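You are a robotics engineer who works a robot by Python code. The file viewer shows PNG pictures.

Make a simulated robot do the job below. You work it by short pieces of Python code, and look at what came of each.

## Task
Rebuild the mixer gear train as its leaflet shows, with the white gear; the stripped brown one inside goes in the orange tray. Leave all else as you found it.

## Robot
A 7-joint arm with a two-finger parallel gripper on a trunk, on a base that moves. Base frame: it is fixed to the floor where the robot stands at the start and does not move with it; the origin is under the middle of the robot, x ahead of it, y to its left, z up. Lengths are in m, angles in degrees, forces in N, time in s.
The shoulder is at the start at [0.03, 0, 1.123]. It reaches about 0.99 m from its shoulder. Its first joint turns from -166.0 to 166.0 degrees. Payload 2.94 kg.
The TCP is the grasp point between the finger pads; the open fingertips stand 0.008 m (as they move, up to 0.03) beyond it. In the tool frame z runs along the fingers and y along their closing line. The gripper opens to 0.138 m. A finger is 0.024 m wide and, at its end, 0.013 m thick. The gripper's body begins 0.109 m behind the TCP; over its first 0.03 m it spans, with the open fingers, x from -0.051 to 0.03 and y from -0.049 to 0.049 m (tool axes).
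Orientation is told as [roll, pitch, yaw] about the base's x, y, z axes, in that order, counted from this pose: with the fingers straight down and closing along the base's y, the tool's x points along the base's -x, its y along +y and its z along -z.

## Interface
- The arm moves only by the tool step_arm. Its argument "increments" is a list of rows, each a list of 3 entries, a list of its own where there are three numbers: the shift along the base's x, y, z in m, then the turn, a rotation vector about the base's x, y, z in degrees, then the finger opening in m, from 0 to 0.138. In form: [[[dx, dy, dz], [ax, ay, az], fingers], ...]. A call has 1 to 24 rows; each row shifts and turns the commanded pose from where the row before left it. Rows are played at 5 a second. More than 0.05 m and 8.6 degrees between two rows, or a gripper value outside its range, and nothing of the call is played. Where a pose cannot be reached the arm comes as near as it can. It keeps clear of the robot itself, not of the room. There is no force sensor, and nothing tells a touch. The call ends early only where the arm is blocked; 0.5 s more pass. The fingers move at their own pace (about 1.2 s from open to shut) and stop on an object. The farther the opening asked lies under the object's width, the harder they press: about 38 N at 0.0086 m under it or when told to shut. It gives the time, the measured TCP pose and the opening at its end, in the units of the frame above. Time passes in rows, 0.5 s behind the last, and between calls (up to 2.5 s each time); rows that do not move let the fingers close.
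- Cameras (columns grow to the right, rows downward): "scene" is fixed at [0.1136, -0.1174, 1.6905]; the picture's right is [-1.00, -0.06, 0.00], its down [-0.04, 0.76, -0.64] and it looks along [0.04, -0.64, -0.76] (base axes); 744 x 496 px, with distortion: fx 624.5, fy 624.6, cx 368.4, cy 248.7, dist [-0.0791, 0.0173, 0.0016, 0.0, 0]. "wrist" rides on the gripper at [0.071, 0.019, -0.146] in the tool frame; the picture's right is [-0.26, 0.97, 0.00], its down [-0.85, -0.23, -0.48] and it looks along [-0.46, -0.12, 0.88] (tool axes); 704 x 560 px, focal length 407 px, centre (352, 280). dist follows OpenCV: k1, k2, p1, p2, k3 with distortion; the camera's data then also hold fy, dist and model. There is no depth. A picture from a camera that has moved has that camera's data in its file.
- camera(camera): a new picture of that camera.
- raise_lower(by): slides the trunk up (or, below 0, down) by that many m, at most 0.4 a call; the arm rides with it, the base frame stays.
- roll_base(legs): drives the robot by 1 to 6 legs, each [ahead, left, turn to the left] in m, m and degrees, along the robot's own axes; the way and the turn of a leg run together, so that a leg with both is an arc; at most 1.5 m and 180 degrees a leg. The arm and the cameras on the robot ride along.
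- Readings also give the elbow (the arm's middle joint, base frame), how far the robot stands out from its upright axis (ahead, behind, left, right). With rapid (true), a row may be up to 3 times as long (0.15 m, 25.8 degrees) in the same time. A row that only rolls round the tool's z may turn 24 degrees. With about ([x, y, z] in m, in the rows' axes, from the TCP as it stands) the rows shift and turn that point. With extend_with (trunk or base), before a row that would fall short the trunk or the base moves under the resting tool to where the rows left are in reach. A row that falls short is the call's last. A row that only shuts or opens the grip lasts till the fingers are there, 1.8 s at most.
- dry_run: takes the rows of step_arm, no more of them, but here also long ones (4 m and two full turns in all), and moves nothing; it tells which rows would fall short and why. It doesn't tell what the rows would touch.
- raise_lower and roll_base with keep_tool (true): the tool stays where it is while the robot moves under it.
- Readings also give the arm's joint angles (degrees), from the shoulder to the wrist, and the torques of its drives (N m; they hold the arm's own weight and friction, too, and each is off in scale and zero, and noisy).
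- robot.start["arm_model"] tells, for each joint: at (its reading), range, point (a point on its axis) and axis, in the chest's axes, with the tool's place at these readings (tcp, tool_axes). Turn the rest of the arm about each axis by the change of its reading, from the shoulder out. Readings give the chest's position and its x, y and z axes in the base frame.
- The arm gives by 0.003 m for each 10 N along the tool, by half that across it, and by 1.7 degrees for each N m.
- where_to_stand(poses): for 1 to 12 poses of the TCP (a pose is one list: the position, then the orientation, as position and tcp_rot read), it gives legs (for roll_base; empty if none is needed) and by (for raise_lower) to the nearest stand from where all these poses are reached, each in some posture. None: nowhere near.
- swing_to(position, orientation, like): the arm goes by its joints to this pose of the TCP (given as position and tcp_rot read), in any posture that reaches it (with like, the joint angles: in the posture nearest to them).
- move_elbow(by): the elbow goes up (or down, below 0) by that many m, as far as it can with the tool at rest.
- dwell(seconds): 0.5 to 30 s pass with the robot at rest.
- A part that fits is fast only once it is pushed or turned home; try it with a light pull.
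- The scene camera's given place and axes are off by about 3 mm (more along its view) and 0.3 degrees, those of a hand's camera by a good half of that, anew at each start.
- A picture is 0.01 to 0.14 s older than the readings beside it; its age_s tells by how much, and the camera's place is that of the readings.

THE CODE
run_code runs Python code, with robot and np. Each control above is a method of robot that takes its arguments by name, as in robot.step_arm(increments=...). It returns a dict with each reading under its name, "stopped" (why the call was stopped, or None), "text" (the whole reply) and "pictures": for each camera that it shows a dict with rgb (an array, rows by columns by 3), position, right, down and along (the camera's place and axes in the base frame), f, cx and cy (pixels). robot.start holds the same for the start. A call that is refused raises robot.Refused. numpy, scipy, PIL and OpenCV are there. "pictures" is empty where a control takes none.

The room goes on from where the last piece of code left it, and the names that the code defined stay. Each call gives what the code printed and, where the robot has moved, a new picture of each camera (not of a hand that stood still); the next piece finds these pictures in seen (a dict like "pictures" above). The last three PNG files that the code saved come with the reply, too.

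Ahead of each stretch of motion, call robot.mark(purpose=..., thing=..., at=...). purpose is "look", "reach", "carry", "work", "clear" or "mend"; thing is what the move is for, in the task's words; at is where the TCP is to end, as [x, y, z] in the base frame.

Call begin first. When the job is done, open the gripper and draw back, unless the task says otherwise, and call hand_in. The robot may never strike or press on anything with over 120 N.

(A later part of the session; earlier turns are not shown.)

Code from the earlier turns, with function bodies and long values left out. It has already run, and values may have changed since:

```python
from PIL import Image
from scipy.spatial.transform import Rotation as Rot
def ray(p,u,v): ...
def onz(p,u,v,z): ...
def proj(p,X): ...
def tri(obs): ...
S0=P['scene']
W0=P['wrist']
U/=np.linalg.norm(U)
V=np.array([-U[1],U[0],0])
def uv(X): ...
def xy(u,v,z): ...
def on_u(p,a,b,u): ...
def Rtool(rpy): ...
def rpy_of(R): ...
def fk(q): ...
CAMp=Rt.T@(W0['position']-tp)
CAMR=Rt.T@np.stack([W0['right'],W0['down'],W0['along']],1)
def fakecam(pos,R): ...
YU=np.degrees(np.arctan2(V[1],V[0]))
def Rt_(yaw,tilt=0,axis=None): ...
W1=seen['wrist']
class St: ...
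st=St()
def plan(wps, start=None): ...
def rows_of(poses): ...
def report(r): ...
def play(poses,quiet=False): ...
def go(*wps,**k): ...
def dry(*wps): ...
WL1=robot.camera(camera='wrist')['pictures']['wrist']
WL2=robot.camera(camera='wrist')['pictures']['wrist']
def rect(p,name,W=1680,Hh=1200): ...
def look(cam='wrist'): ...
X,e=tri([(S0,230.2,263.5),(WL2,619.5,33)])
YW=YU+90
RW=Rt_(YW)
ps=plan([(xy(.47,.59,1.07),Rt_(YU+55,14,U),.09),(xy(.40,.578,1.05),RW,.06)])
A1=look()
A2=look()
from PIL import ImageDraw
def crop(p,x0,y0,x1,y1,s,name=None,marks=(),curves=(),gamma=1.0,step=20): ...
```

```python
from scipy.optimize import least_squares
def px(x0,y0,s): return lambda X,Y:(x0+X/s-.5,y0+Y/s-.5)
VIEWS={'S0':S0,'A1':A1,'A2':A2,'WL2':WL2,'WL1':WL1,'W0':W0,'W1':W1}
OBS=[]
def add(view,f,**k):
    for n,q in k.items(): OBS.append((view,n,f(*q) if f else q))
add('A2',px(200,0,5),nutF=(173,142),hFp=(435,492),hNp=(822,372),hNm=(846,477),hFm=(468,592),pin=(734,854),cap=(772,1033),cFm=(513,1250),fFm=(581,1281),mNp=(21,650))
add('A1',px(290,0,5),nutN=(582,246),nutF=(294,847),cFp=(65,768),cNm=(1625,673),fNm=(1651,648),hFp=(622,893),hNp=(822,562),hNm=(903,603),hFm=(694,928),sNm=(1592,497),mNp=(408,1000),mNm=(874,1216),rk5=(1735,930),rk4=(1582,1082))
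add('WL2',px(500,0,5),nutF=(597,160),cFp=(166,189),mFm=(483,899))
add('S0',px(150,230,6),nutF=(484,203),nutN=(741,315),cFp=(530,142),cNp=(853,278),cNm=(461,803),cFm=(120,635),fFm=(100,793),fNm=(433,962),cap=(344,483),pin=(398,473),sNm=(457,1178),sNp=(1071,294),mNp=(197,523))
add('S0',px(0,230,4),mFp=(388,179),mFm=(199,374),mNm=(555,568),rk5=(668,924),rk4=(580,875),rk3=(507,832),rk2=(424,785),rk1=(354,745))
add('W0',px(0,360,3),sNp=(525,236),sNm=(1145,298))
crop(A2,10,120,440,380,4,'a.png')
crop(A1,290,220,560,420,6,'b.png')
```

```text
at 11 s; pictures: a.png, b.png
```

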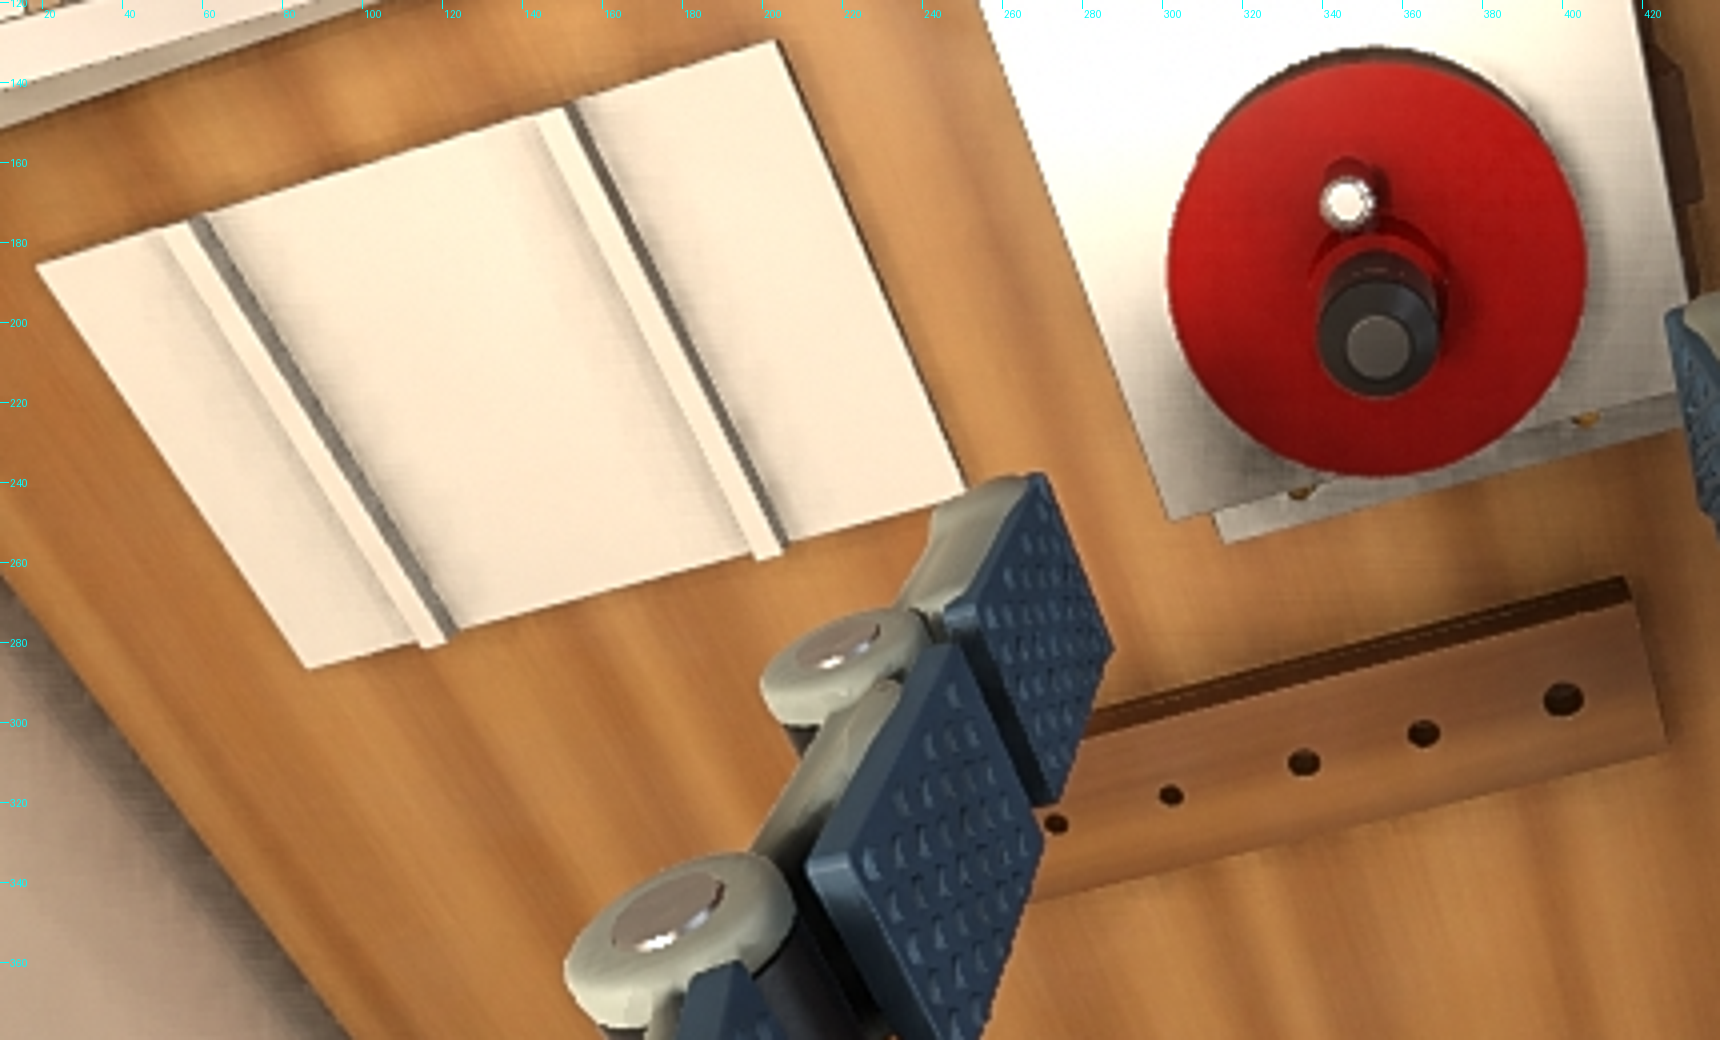

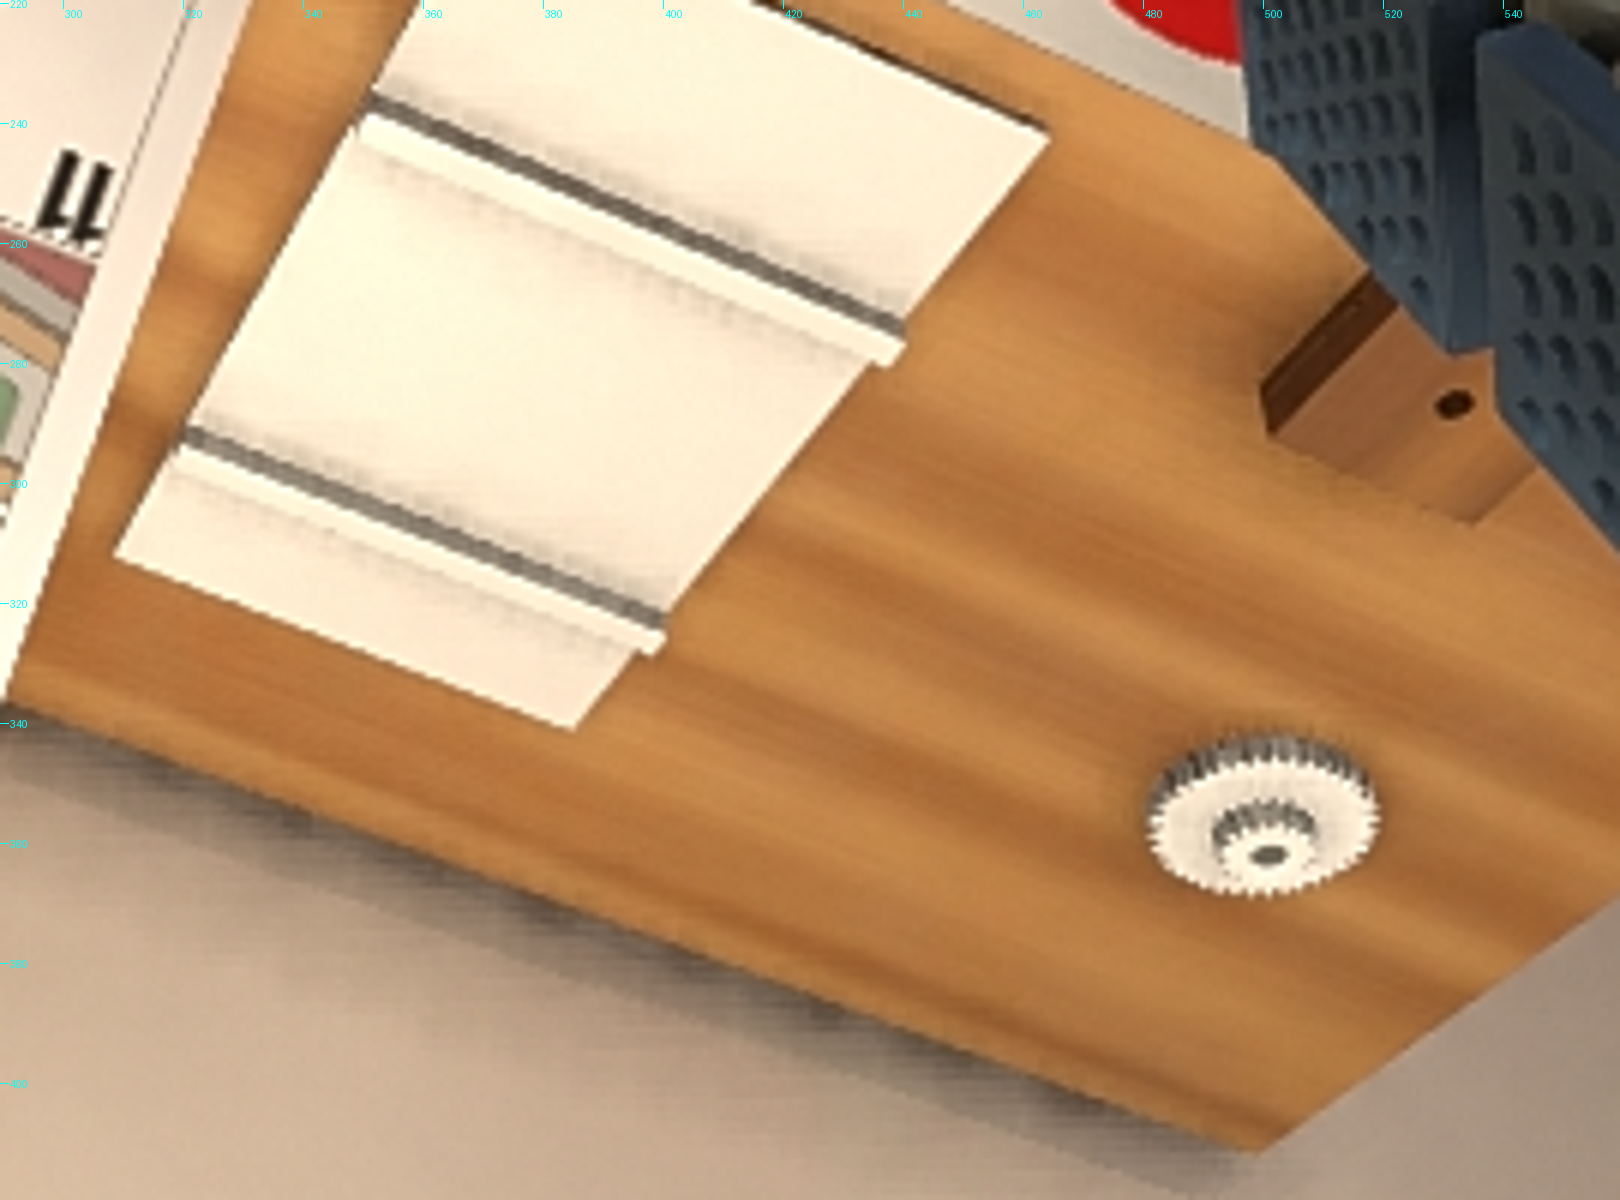

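```python
add('A2',px(10,120,4),mFp=(36,267),mFm=(307,669),rk1=(1056,824),rk2=(1171,796),rk3=(1304,763),rk4=(1423,733),rk5=(1563,699))
add('A1',px(290,220,6),mFp=(114,555),mFm=(573,731),rk1=(1455,403),wg=(1269,854))
add('S0',px(0,230,4),wg=(2,715))
def adj(p,dp,dr):
    C=np.stack([p['right'],p['down'],p['along']],1);Uu,_,Vt=np.linalg.svd(C);C=Uu@Vt
    q=dict(p);q['position']=np.array(p['position'])+C@dp;C2=C@Rot.from_rotvec(dr).as_matrix()
    q['right'],q['down'],q['along']=C2.T;return q
CAL={'w':np.zeros(6),'s':np.zeros(6)}
def cw(p): return adj(p,CAL['w'][:3],CAL['w'][3:])
def cs(p): return adj(p,CAL['s'][:3],CAL['s'][3:])
def BA(extra=None,verbose=True,sp=.0004,sr=.08):
    from collections import Counter
    cnt=Counter(n for _,n,_ in OBS);names=[n for n in cnt if cnt[n]>1]
    ob=[o for o in OBS if o[1] in names];vs=sorted({o[0] for o in ob if not o[0].startswith('S')})
    X0=np.array([tri([(VIEWS[v],*q) for v,m,q in ob if m==n])[0] for n in names])
    def unpack(x):
        cams={}
        for v in {o[0] for o in ob}:
            if v.startswith('S'): cams[v]=adj(VIEWS[v],x[6:9],x[9:12])
            else:
                i=12+6*vs.index(v);cams[v]=adj(VIEWS[v],x[:3]+x[i:i+3],x[3:6]+x[i+3:i+6])
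        return cams,dict(zip(names,x[12+6*len(vs):].reshape(-1,3)))
    def res(x):
        cams,X=unpack(x);r=[]
        for v in cams:
            oo=[o for o in ob if o[0]==v];r.append(((proj(cams[v],[X[o[1]] for o in oo])-np.array([o[2] for o in oo]))/.4).ravel())
        r+= [x[:3]/.0015,x[3:6]/np.radians(.2),x[6:9]/.003,x[9:12]/np.radians(.3),(x[12:12+6*len(vs)].reshape(-1,6)/np.array([sp]*3+[np.radians(sr)]*3)).ravel()]
        if extra: r.append(np.array(extra(X,x)))
        return np.concatenate(r)
    s=least_squares(res,np.r_[np.zeros(12+6*len(vs)),X0.ravel()],x_scale=.001,loss='soft_l1',f_scale=2)
    cams,X=unpack(s.x);CAL['w']=s.x[:6];CAL['s']=s.x[6:12]
    cov=np.linalg.inv(s.jac.T@s.jac);sd=np.sqrt(np.diag(cov))
    print('wrist',s.x[:3]*1e3,np.degrees(s.x[3:6]),'+-',sd[:3]*1e3,np.degrees(sd[3:6]));print('scene',s.x[6:9]*1e3,np.degrees(s.x[9:12]),'cost',s.cost,len(s.fun)-len(s.x))
    if verbose:
        for i,v in enumerate(vs): print(v,s.x[12+6*i:15+6*i]*1e3,np.degrees(s.x[15+6*i:18+6*i]))
        for n in names: print(n,uv(X[n]),[ (v,np.round(proj(cams[v],X[n])[0]-q,1).tolist()) for v,m,q in ob if m==n])
    return cams,X
def lev(X,x):
    r=[]
    for grp in (['nutF','nutN'],['cFp','cFm','cNm'],['hFp','hNp','hNm','hFm'],['mFp','mFm','mNp','mNm'],['rk1','rk2','rk3','rk4','rk5'],['fFm','fNm'],['sNm','sNp']):
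        z=np.array([X[n][2] for n in grp]);r+=list((z-z.mean())/.0002)
    return r
CAMS,XP=BA(lev)
```

```text
wrist [ 0.0983 -0.6337  0.8429] [-0.2235  0.0512 -0.0753] +- [0.85   1.0719 1.0571] [0.0979 0.1049 0.099 ]
scene [-2.6049 -1.2507  0.227 ] [ 0.0048  0.1801 -0.2386] cost 25.08665016028558 69
A1 [ 0.2869 -0.5184 -0.1594] [0.068  0.0271 0.0223]
A2 [-0.157   0.1201  0.0211] [-0.03    0.0315 -0.0317]
W0 [ 0.0075 -0.0014  0.0311] [ 0.0086 -0.0021 -0.0217]
WL2 [-0.1178  0.2912  0.1653] [-0.0818 -0.0495  0.0188]
nutF [0.4967 0.6119 0.9483] [('A2', [-0.0, 0.1]), ('A1', [-0.2, -0.0]), ('WL2', [0.1, -0.0]), ('S0', [0.2, 0.1])]
hFp [0.4568 0.5957 0.9531] [('A2', [-0.2, 0.2]), ('A1', [-0.0, -0.4])]
hNp [0.4571 0.5499 0.953 ] [('A2', [0.1, -0.0]), ('A1', [-0.0, 0.1])]
hNm [0.4462 0.5499 0.953 ] [('A2', [0.2, -0.3]), ('A1', [0.1, 0.4])]
hFm [0.4459 0.5957 0.953 ] [('A2', [-0.4, -0.0]), ('A1', [0.3, -0.3])]
pin [0.4109 0.573  0.9638] [('A2', [-0.0, 0.0]), ('S0', [0.1, 0.0])]
cap [0.3942 0.5729 0.9812] [('A2', [0.1, -0.1]), ('S0', [-0.4, -0.0])]
cFm [0.3567 0.6221 0.9328] [('A2', [-0.0, 0.1]), ('S0', [0.2, -0.1])]
fFm [0.3331 0.622  0.8949] [('A2', [0.2, -0.1]), ('S0', [-0.3, -0.2])]
mNp [0.446  0.7022 0.8071] [('A2', [-0.2, 0.1]), ('A1', [0.1, 0.2]), ('S0', [1.1, 0.1])]
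nutN [0.497  0.5344 0.9483] [('A1', [0.0, 0.0]), ('S0', [0.0, -0.0])]
cFp [0.528  0.623  0.9329] [('A1', [0.2, -0.2]), ('WL2', [-0.1, 0.1]), ('S0', [-0.2, 0.1])]
cNm [0.3573 0.523  0.9329] [('A1', [0.0, 0.1]), ('S0', [0.1, 0.0])]
fNm [0.3337 0.5234 0.895 ] [('A1', [-0.0, -0.2]), ('S0', [-0.6, -0.0])]
sNm [0.3143 0.5176 0.819 ] [('A1', [-0.0, 0.2]), ('S0', [0.2, 0.1]), ('W0', [-0.1, -0.2])]
mNm [0.3276 0.7022 0.8071] [('A1', [0.1, -0.2]), ('S0', [-0.3, -0.3])]
rk5 [0.2307 0.5637 0.8184] [('A1', [0.6, -0.7]), ('S0', [-0.3, -0.5]), ('A2', [-0.9, 0.1])]
rk4 [0.2296 0.6024 0.8184] [('A1', [-0.5, 0.2]), ('S0', [0.3, 0.1]), ('A2', [0.5, 0.3])]
mFm [0.3268 0.9009 0.8071] [('WL2', [-0.1, 0.1]), ('S0', [-0.3, -0.0]), ('A2', [0.3, -0.0]), ('A1', [-0.3, -0.1])]
sNp [0.6242 0.5188 0.819 ] [('S0', [0.2, -0.0]), ('W0', [0.1, 0.2])]
mFp [0.4455 0.9013 0.8071] [('S0', [0.0, 0.1]), ('A2', [0.0, -0.1]), ('A1', [0.1, 0.2])]
rk3 [0.2295 0.6377 0.8184] [('S0', [-0.0, 0.1]), ('A2', [-0.0, -0.1])]
rk2 [0.2288 0.6777 0.8184] [('S0', [0.1, 0.2]), ('A2', [-0.1, -0.0])]
rk1 [0.2283 0.7124 0.8184] [('S0', [0.2, 0.2]), ('A2', [0.2, -0.0]), ('A1', [-0.2, 0.3])]
wg [0.1714 0.8434 0.8184] [('A1', [-0.1, 0.1]), ('S0', [0.1, 0.1])]
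at 11 s; pictures: none, as the robot has not moved
```

```python
def circ(c,r,n=48):
    t=np.linspace(0,2*np.pi,n,endpoint=False);return np.array(c)+r*(np.outer(np.cos(t),U)+np.outer(np.sin(t),V))
def rad(cam,q,c):
    X=onz(cam,*q,c[2]);return np.linalg.norm((X-c)[:2])
f=px(200,0,5);c2=CAMS['A2'];ax=XP['cap']
for nm,qs,zs in [('wheeltop',[(510,935),(1032,935),(771,676),(771,1195)],(.944,.946,.948,.950)),('wheelbot',[(771,657)],(.933,.935,.937)),('capshoulder',[(695,1023),(850,1023),(772,1098),(772,948)],(.975,.977,.979)),('capbot',[(772,911),(703,975),(841,975)],(.957,.959,.961)),('hubtop',[(688,960),(858,960),(772,893)],(.957,.959,.961)),('hubbot',[(790,870)],(.946,.948))]:
    for z in zs: print(nm,z,[round(1e3*rad(c2,f(*q),np.r_[ax[:2],z]),1) for q in qs])
print('nut r',[round(1e3*rad(CAMS['A1'],px(290,0,5)(*q),XP['nutN']),1) for q in [(461,246),(706,230),(575,379)]])
# camera in tool frame
def toolcam():
    C=np.stack([[-0.2657,0.9641,-0.0006],[-0.8476,-0.2339,-0.4764],[-0.4594,-0.126,0.8793]],1)
    return None
Rm=Rtool(st.last['tcp_rot']);pm=np.array(st.last['position'])
print(Rm.T@(A2['position']-pm),Rm.T@np.stack([A2['right'],A2['down'],A2['along']],1))
TC0=dict(position=Rm.T@(A2['position']-pm),right=Rm.T@A2['right'],down=Rm.T@A2['down'],along=Rm.T@A2['along'],f=A2['f'],cx=352.,cy=280.)
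TC=cw(TC0)
def ony(c,q,y):
    o,r=ray(c,*q);return o+r*(y-o[1])/r[1]
crop(A2,230,180,520,350,6,'a.png',gamma=.7)
crop(W0,130,170,600,380,3,'b.png',gamma=.7)
```

```text
wheeltop 0.944 [np.float64(33.9), np.float64(34.2), np.float64(33.0), np.float64(35.7)]
wheeltop 0.946 [np.float64(33.7), np.float64(33.9), np.float64(33.4), np.float64(34.9)]
wheeltop 0.948 [np.float64(33.5), np.float64(33.7), np.float64(33.7), np.float64(34.1)]
wheeltop 0.95 [np.float64(33.3), np.float64(33.4), np.float64(34.0), np.float64(33.2)]
wheelbot 0.933 [np.float64(33.6)]
wheelbot 0.935 [np.float64(33.9)]
wheelbot 0.937 [np.float64(34.2)]
capshoulder 0.975 [np.float64(9.1), np.float64(9.2), np.float64(10.2), np.float64(8.0)]
capshoulder 0.977 [np.float64(9.0), np.float64(9.1), np.float64(9.4), np.float64(8.6)]
capshoulder 0.979 [np.float64(8.9), np.float64(9.0), np.float64(8.7), np.float64(9.2)]
capbot 0.957 [np.float64(7.5), np.float64(8.5), np.float64(8.8)]
capbot 0.959 [np.float64(8.0), np.float64(8.4), np.float64(8.7)]
capbot 0.961 [np.float64(8.6), np.float64(8.4), np.float64(8.6)]
hubtop 0.957 [np.float64(10.4), np.float64(10.9), np.float64(9.7)]
hubtop 0.959 [np.float64(10.5), np.float64(10.9), np.float64(10.2)]
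hubtop 0.961 [np.float64(10.5), np.float64(10.9), np.float64(10.8)]
hubbot 0.946 [np.float64(10.1)]
hubbot 0.948 [np.float64(10.6)]
nut r [np.float64(13.0), np.float64(13.1), np.float64(13.2)]
[ 0.0712  0.019  -0.1453] [[-0.2622 -0.8478 -0.4609]
 [ 0.965  -0.2289 -0.1279]
 [ 0.003  -0.4783  0.8781]]
at 11 s; pictures: a.png, b.png
```

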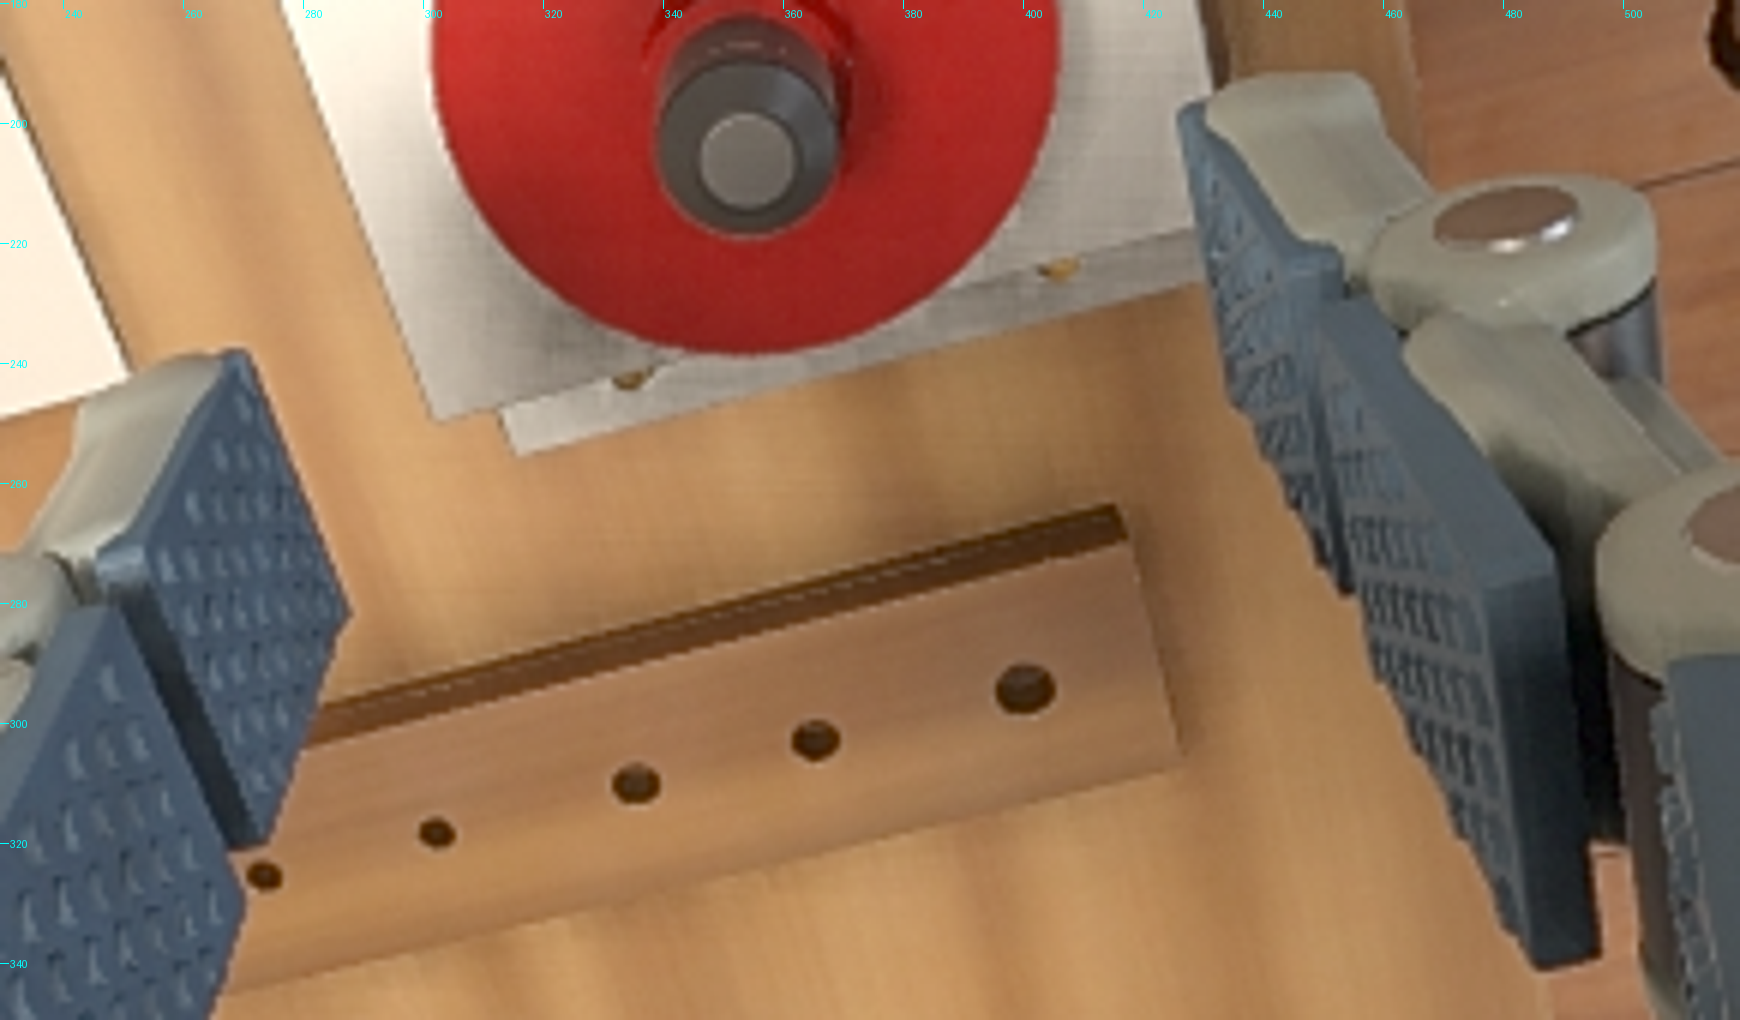

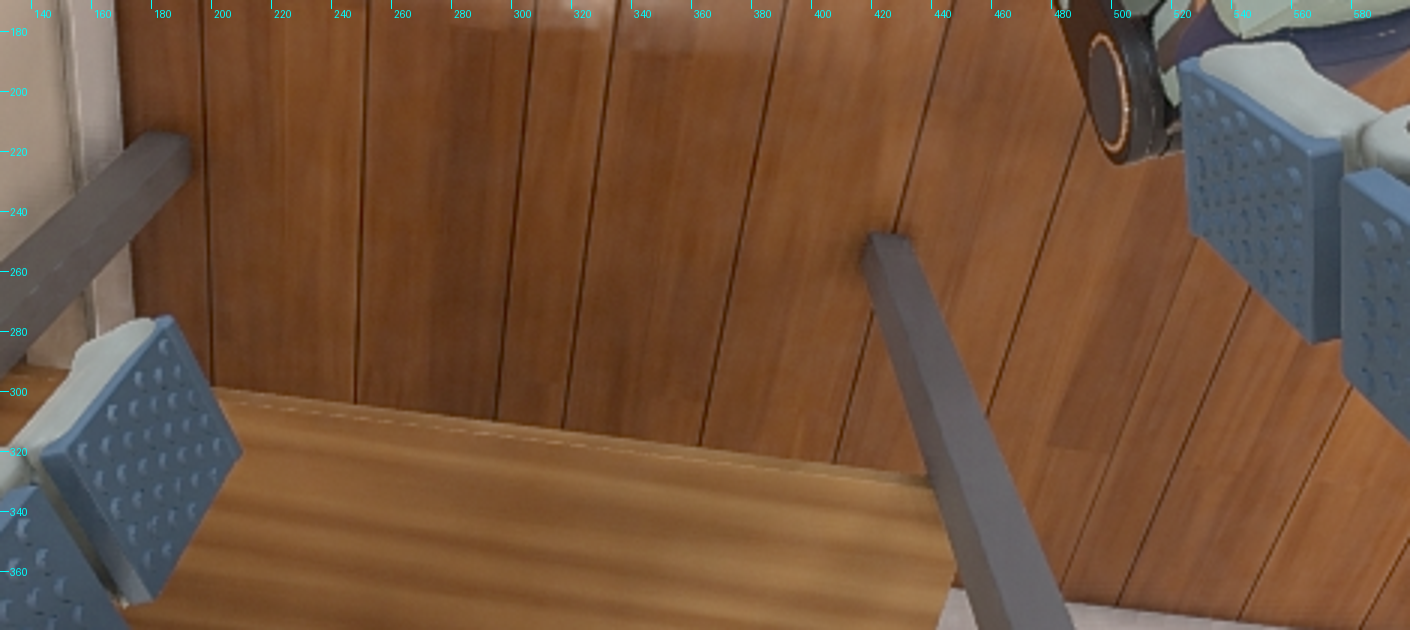

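```python
Rm=Rtool([0.1,0,0]);pm=np.array([-0.0921,-0.7893,1.0891])
print(Rm.T@(W1['position']-pm),Rm.T@np.stack([W1['right'],W1['down'],W1['along']],1))
Uu,_,Vt=np.linalg.svd(CAMR);CAMR=Uu@Vt
TC0=dict(position=CAMp,right=CAMR[:,0],down=CAMR[:,1],along=CAMR[:,2],f=407.2,cx=352.,cy=280.)
TC=cw(TC0)
def tcp_of(p):
    C=np.stack([p['right'],p['down'],p['along']],1);Uu,_,Vt=np.linalg.svd(C);C=Uu@Vt
    R=C@CAMR.T;return np.array(p['position'])-R@CAMp,R
def pose(p):
    t,R=tcp_of(p);print('pic pose',uv(t),'err',np.round(1e3*uv(t-st.p),2),np.round(uv(np.degrees(Rot.from_matrix(R@st.R.T).as_rotvec())),2))
pose(A2)
def onx(c,q,x):
    o,r=ray(c,*q);return o+r*(x-o[0])/r[0]
f=px(230,180,6)
for nm,q,y,x in [('Ltip+',(246,349),-.0351,.012),('Ltip-',(353,612),-.0351,-.012),('Lroot+',(140,570),-.0351,.012),('Lroot-',(266,845),-.0351,-.012),('Rtip+',(1177,108),.0351,.012),('Rtip-',(1230,405),.0351,-.012)]:
    print(nm,ony(TC,f(*q),y),onx(TC,f(*q),x))
f=px(130,170,3)
for nm,q,y,x in [('Ltip+',(169,315),-.0689,.012),('Ltip-',(243,452),-.0689,-.012),('Rtip+',(1179,63),.0689,.012),('Rtip-',(1189,230),.0689,-.012),('Rroot-',(1311,343),.0689,-.012)]:
    print(nm,ony(TC,f(*q),y),onx(TC,f(*q),x))
```

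```text
[ 0.0717  0.0184 -0.1474] [[-0.2629 -0.8486 -0.4591]
 [ 0.9649 -0.2306 -0.1261]
 [ 0.0012 -0.4761  0.8794]]
pic pose [0.3953 0.5739 1.0607] err [ 0.32 -0.07  0.71] [-0.17 -0.03  0.03]
Ltip+ [ 0.012  -0.0351  0.0259] [ 0.012  -0.0351  0.0259]
Ltip- [-0.0118 -0.0351  0.0264] [-0.012  -0.0352  0.0268]
Lroot+ [ 0.0126 -0.0351 -0.0108] [ 0.012  -0.0356 -0.0095]
Lroot- [-0.0093 -0.0351 -0.0101] [-0.012  -0.0369 -0.0057]
Rtip+ [0.0155 0.0351 0.0153] [0.012  0.0361 0.0255]
Rtip- [-0.0085  0.0351  0.0182] [-0.012   0.0358  0.0254]
Ltip+ [ 0.0128 -0.0689  0.0057] [ 0.012  -0.07    0.0077]
Ltip- [-0.0114 -0.0689  0.006 ] [-0.012  -0.0696  0.0071]
Rtip+ [0.0131 0.0689 0.0027] [0.012  0.0698 0.0055]
Rtip- [-0.0106  0.0689  0.0036] [-0.012   0.0697  0.0061]
Rroot- [-0.0081  0.0689 -0.0316] [-0.012   0.0713 -0.0259]
at 11 s; pictures: none, as the robot has not moved
```

```python
def ext(g): return 0.030-(0.1-np.sqrt(0.01-(g/2-0.006)**2))
AX=np.array([0.3942,0.5729])
robot.mark(purpose='reach',thing='black cap',at=list(xy(*AX,.9935)))
go((xy(*AX,1.02),RW,.04,.02),(xy(*AX,.9935),RW,.034,.014))
B1=look();pose(B1)
c=cw(B1)
crop(B1,250,190,460,400,5,'a.png',marks=proj(c,[XP['cap'],XP['pin']]),curves=[proj(c,circ(xy(*AX,.978),.009)),proj(c,circ(xy(*AX,.949),.0335))],gamma=.7)
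```

```text
t 12.7 uvz [0.3954 0.5732 0.9939] err mm [1.2 0.3 0.4] rot err [ 0.    0.   -0.18] gap 0.0342 stopped None
   q [75.8, 13.7, 45.0, 121.2, -12.7, 49.6, -89.4] tau [0.66, -10.61, 1.0, -6.93, 0.24, 0.06, 0.03]
pic pose [0.3947 0.5712 0.9943] err [ 0.52 -1.72  0.79] [ 0.14 -0.13  0.03]
at 13 s; pictures: scene, wrist, a.png
```

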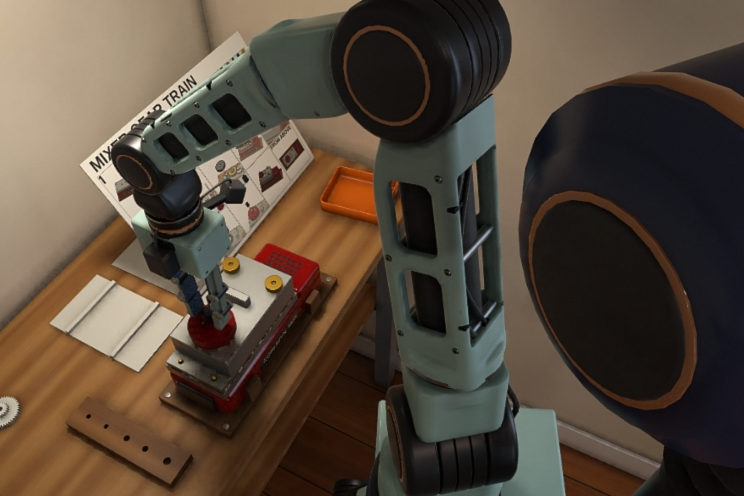

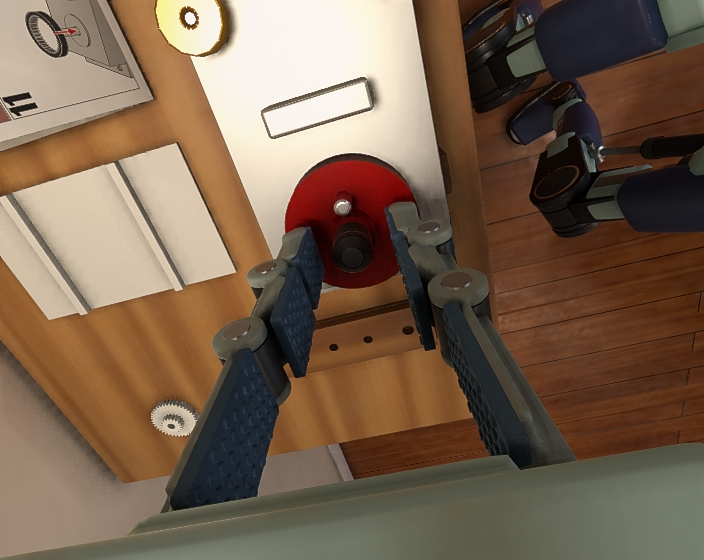

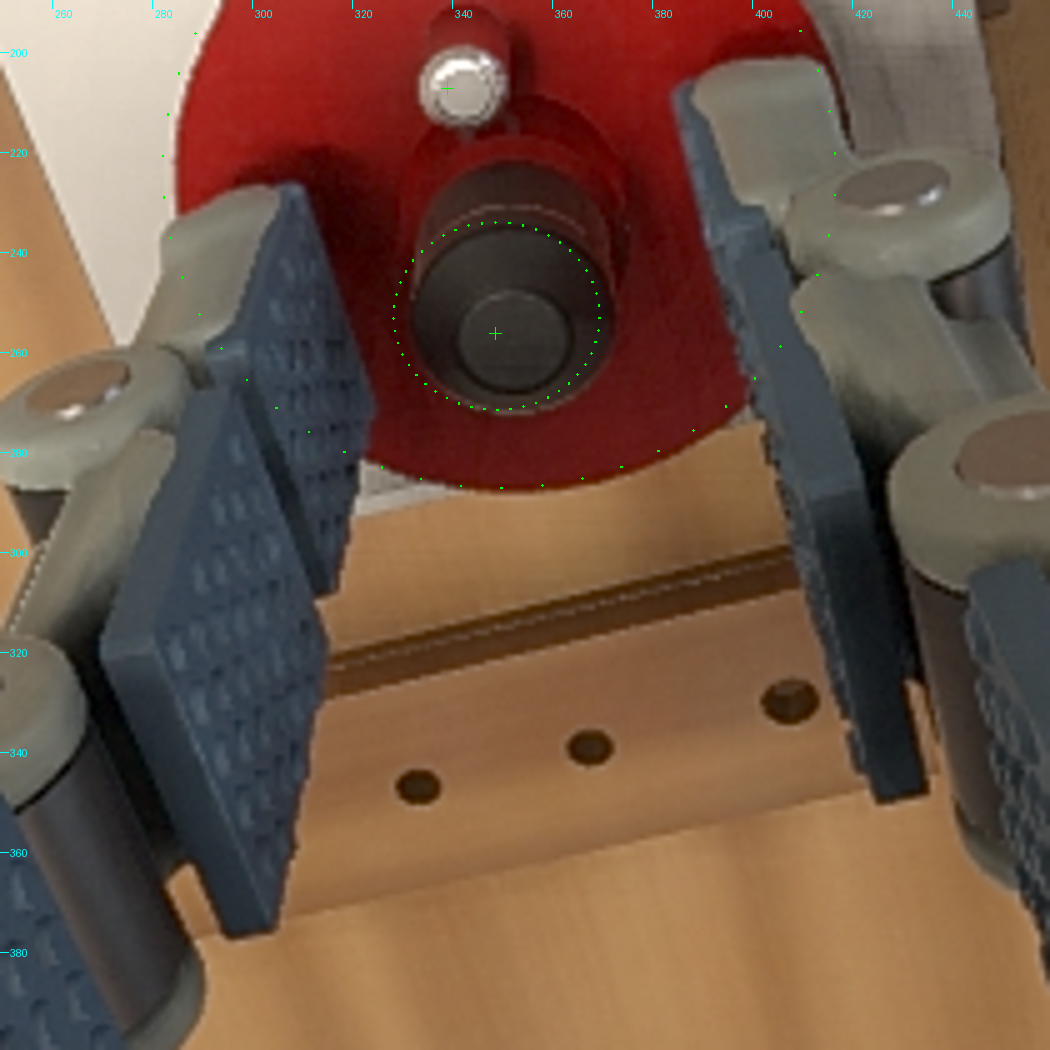

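```python
def intool(q,z,c=None):
    o,r=ray(c or cw(TC0),*q);return o+r*(z-o[2])/r[2]
f=px(250,190,5)
print('cap',intool(f(514,341),.0125)*1e3,'pin',intool(f(462,86),.0297)*1e3)
for nm,q,x in [('Ltip+',(302,184),.012),('Ltip-',(377,410),-.012),('Rtip+',(671,88),.012)]:
    print(nm,onx(cw(TC0),f(*q),x)*1e3)
crop(B1,130,0,460,180,4,'a.png')
crop(B1,0,130,250,450,4,'b.png')
```

```text
cap [-1.3156 -0.3169 12.5   ] pin [16.2614 -0.2939 29.7   ]
Ltip+ [ 12.     -16.4723  27.3573]
Ltip- [-12.     -16.8343  27.8874]
Rtip+ [12.     17.6711 27.2367]
at 13 s; pictures: a.png, b.png
```

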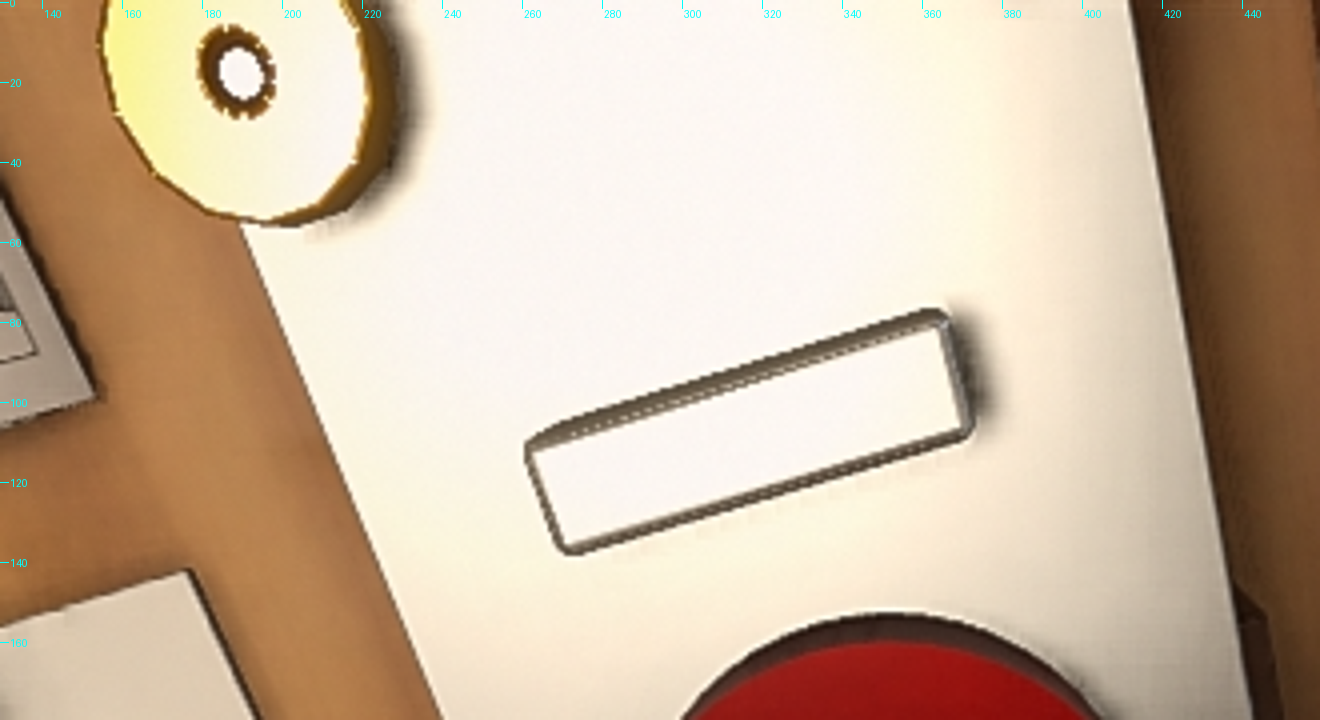

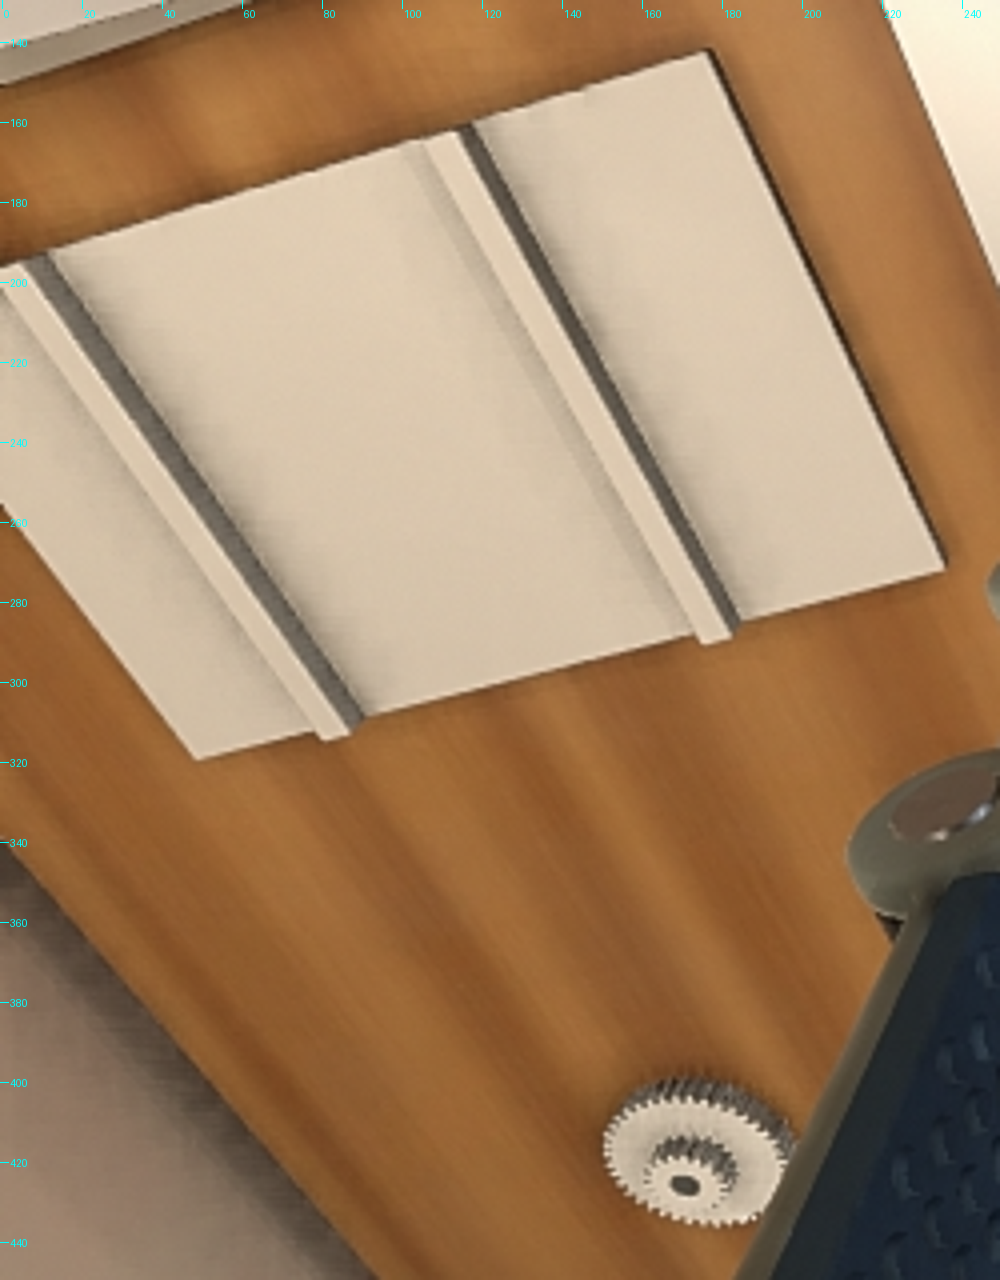

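```python
def cmdcam(p,pos=None,R=None,w=0.7):
    # picture with its pose blended between the commanded and the read pose
    t,Rr=tcp_of(p);pos=st.p if pos is None else pos;R=st.R if R is None else R
    Rb=Rot.from_rotvec((1-w)*Rot.from_matrix(Rr@R.T).as_rotvec()).as_matrix()@R
    q=dict(p);q.update(fakecam(w*pos+(1-w)*t,Rb));return q
VIEWS['B1']=cmdcam(B1)
VIEWS['A2']=cmdcam(A2,xy(.395,.574,1.06),RW);VIEWS['A1']=cmdcam(A1,xy(.49,.59,1.07),Rt_(YU+40,14,U),.5);VIEWS['WL2']=cmdcam(WL2,xy(.62,.635,1.05),Rt_(YU+12,36,U),.5)
add('B1',px(250,190,5),cap=(514,341),pin=(462,86),rk3=(419,787),rk4=(590,747),rk5=(790,701))
add('B1',px(130,0,4),nutF=(236,72),hFp=(527,450),hNp=(945,319),hNm=(971,434),hFm=(568,553))
add('B1',px(0,130,4),mNp=(707,52),mNm=(945,569),mFm=(198,760),wg=(685,1186))
FING=[(.0342,[(px(250,190,5)(302,184),.012,-1),(px(250,190,5)(377,410),-.012,-1),(px(250,190,5)(671,88),.012,1)]),
(.0702,[(px(230,180,6)(246,349),.012,-1),(px(230,180,6)(353,612),-.012,-1),(px(230,180,6)(1177,108),.012,1),(px(230,180,6)(1230,405),-.012,1)]),
(.1378,[(px(130,170,3)(169,315),.012,-1),(px(130,170,3)(243,452),-.012,-1),(px(130,170,3)(1179,63),.012,1),(px(130,170,3)(1189,230),-.012,1)])]
def lev2(X,x):
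    r=lev(X,x);c=adj(TC0,x[:3],x[3:6])
    for g,L in FING:
        Q=np.array([onx(c,q,xx) for q,xx,s in L]);s=np.array([l[2] for l in L])
        yl,yr=Q[s<0,1].mean(),Q[s>0,1].mean()
        r+=[(yl+yr)/2/.0002,(yr-yl-g-.0003)/.0008]
    r+=list((X['cap']-X['cap'])[:1])
    return r
CAMS,XP=BA(lev2,sp=.0006,sr=.1)
print('cap',intool(f(514,341),.9935-XP['cap'][2])*1e3)
for g,L in FING: print(g,[np.round(1e3*onx(cw(TC0),q,xx),1).tolist() for q,xx,s in L])
```

```text
wrist [-0.1825  0.4556  0.3813] [-0.177   0.0432 -0.2433] +- [0.3591 0.6993 0.9335] [0.1001 0.1009 0.0943]
scene [-1.269  -1.3441 -0.2358] [ 0.0274  0.0509 -0.2785] cost 33.084874370566375 104
A1 [ 0.531  -0.1444 -0.1234] [ 0.0544  0.0728 -0.035 ]
A2 [-0.2051  0.3539 -0.1926] [0.0263 0.0964 0.0243]
B1 [-0.0748 -0.6261  0.1393] [-0.0622 -0.1153 -0.0027]
W0 [-0.0119 -0.011   0.0751] [ 0.0135 -0.002  -0.006 ]
WL2 [-0.0603  0.1601  0.0068] [-0.0518 -0.0365  0.0153]
nutF [0.4961 0.6127 0.9486] [('A2', [-0.0, 0.0]), ('A1', [-0.2, 0.3]), ('WL2', [0.1, -0.1]), ('S0', [0.1, 0.2]), ('B1', [0.0, -0.0])]
hFp [0.4562 0.5966 0.9527] [('A2', [-0.4, 0.2]), ('A1', [-0.1, -0.3]), ('B1', [0.2, 0.0])]
hNp [0.4566 0.5506 0.9527] [('A2', [0.1, -0.2]), ('A1', [-0.1, 0.0]), ('B1', [0.0, 0.2])]
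hNm [0.4454 0.5506 0.9526] [('A2', [0.2, -0.0]), ('A1', [0.2, 0.6]), ('B1', [0.0, -0.3])]
hFm [0.4452 0.5963 0.9527] [('A2', [-0.2, -0.1]), ('A1', [0.5, -0.5]), ('B1', [-0.3, 0.1])]
pin [0.4104 0.5736 0.9643] [('A2', [-0.1, -0.1]), ('S0', [-0.0, 0.0]), ('B1', [0.1, 0.1])]
cap [0.3936 0.5734 0.9827] [('A2', [0.2, 0.4]), ('S0', [-0.6, -0.3]), ('B1', [-0.0, -0.4])]
cFm [0.356  0.6227 0.9333] [('A2', [-0.0, 0.1]), ('S0', [0.1, -0.0])]
fFm [0.3325 0.6225 0.8954] [('A2', [0.2, -0.1]), ('S0', [-0.3, -0.2])]
mNp [0.4455 0.7031 0.8075] [('A2', [-0.2, -0.0]), ('A1', [0.1, 0.2]), ('S0', [1.2, 0.1]), ('B1', [-0.0, 0.1])]
nutN [0.4966 0.535  0.9486] [('A1', [-0.0, 0.0]), ('S0', [0.1, 0.1])]
cFp [0.5276 0.6238 0.9333] [('A1', [0.1, -0.1]), ('WL2', [-0.0, 0.1]), ('S0', [-0.1, 0.2])]
cNm [0.357  0.5234 0.9333] [('A1', [0.0, 0.1]), ('S0', [0.2, 0.0])]
fNm [0.3333 0.5238 0.8954] [('A1', [-0.0, -0.2]), ('S0', [-0.5, -0.1])]
sNm [0.3139 0.5181 0.8193] [('A1', [0.0, 0.1]), ('S0', [0.2, 0.1]), ('W0', [-0.1, -0.1])]
mNm [0.3269 0.703  0.8075] [('A1', [0.0, -0.2]), ('S0', [-0.3, -0.3]), ('B1', [0.1, 0.0])]
rk5 [0.2302 0.5638 0.8187] [('A1', [1.0, -1.1]), ('S0', [-0.1, -0.4]), ('A2', [-0.5, 0.1]), ('B1', [-0.6, 0.1])]
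rk4 [0.2292 0.603  0.8187] [('A1', [-0.7, 0.1]), ('S0', [0.4, 0.0]), ('A2', [0.4, 0.3]), ('B1', [0.1, 0.3])]
mFm [0.3257 0.9019 0.8075] [('WL2', [-0.1, 0.1]), ('S0', [-0.3, 0.1]), ('A2', [0.4, -0.1]), ('A1', [-0.2, -0.3]), ('B1', [-0.2, 0.1])]
sNp [0.624  0.5202 0.8193] [('S0', [0.1, -0.1]), ('W0', [0.1, 0.0])]
mFp [0.4445 0.9028 0.8075] [('S0', [-0.1, 0.1]), ('A2', [-0.0, -0.2]), ('A1', [0.2, 0.2])]
rk3 [0.2289 0.6381 0.8188] [('S0', [0.1, 0.1]), ('A2', [0.1, -0.0]), ('B1', [-0.1, 0.0])]
rk2 [0.2281 0.6782 0.8188] [('S0', [0.1, 0.2]), ('A2', [-0.1, -0.0])]
rk1 [0.2275 0.713  0.8188] [('S0', [0.1, 0.2]), ('A2', [0.1, -0.0]), ('A1', [-0.2, 0.2])]
wg [0.1704 0.8444 0.8192] [('A1', [-0.1, 0.2]), ('S0', [-0.1, -0.1]), ('B1', [0.3, -0.1])]
cap [-1.4509 -0.7014 10.8466]
0.0342 [[12.0, -16.7, 24.9], [-12.0, -17.1, 25.9], [12.0, 17.1, 25.1]]
0.0702 [[12.0, -35.1, 23.4], [-12.0, -35.3, 24.7], [12.0, 35.5, 23.5], [-12.0, 35.2, 23.8]]
0.1378 [[12.0, -69.5, 5.0], [-12.0, -69.3, 5.0], [12.0, 69.0, 3.8], [-12.0, 69.1, 4.8]]
at 13 s; pictures: none, as the robot has not moved
```

```python
AX=np.array([0.3936,0.5735])
LOG={}
def grip(g,pos=None):
    ps=[]
    if pos is not None: ps.append((np.array(pos),st.R,st.g))
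    ps.append((st.p if pos is None else np.array(pos),st.R,g));return play(ps)
robot.mark(purpose='work',thing='black cap',at=list(xy(*AX,1.025)))
play([(xy(*AX,.9935),RW,.026),(xy(*AX,.9935),RW,.006)])
C1=look();pose(C1)
go((xy(*AX,1.0055),RW,None,.003),(xy(*AX,1.025),RW,None,.007))
C2=look();pose(C2)
def pair(ps,box,s,name,**k):
    ims=[np.array(crop(p,*box,s,**k)) for p in ps];Image.fromarray(np.hstack(ims)).save(name)
pair([C1,C2],(280,160,430,310),5,'a.png',gamma=.6)
```

```text
t 14.1 uvz [0.3925 0.5732 0.9937] err mm [-1.1 -0.3  0.2] rot err [-0.1   0.   -0.18] gap 0.0178 stopped None
   q [75.5, 13.9, 44.9, 121.1, -12.8, 49.7, -89.1] tau [0.4, -11.99, 1.4, -7.29, 0.18, -0.07, 0.07]
pic pose [0.3933 0.5746 0.9935] err [-0.26  1.14 -0.02] [ 0.   -0.02 -0.01]
t 16.5 uvz [0.3942 0.5737 1.0267] err mm [0.6 0.2 1.7] rot err [ 0.    0.   -0.18] gap 0.0178 stopped None
   q [77.2, 10.0, 45.8, 118.6, -8.8, 54.6, -92.8] tau [0.25, -9.98, 0.43, -6.94, 0.09, -0.16, 0.12]
pic pose [0.3944 0.574  1.027 ] err [0.77 0.46 1.96] [ 0.12  0.02 -0.04]
at 17 s; pictures: scene, wrist, a.png
```

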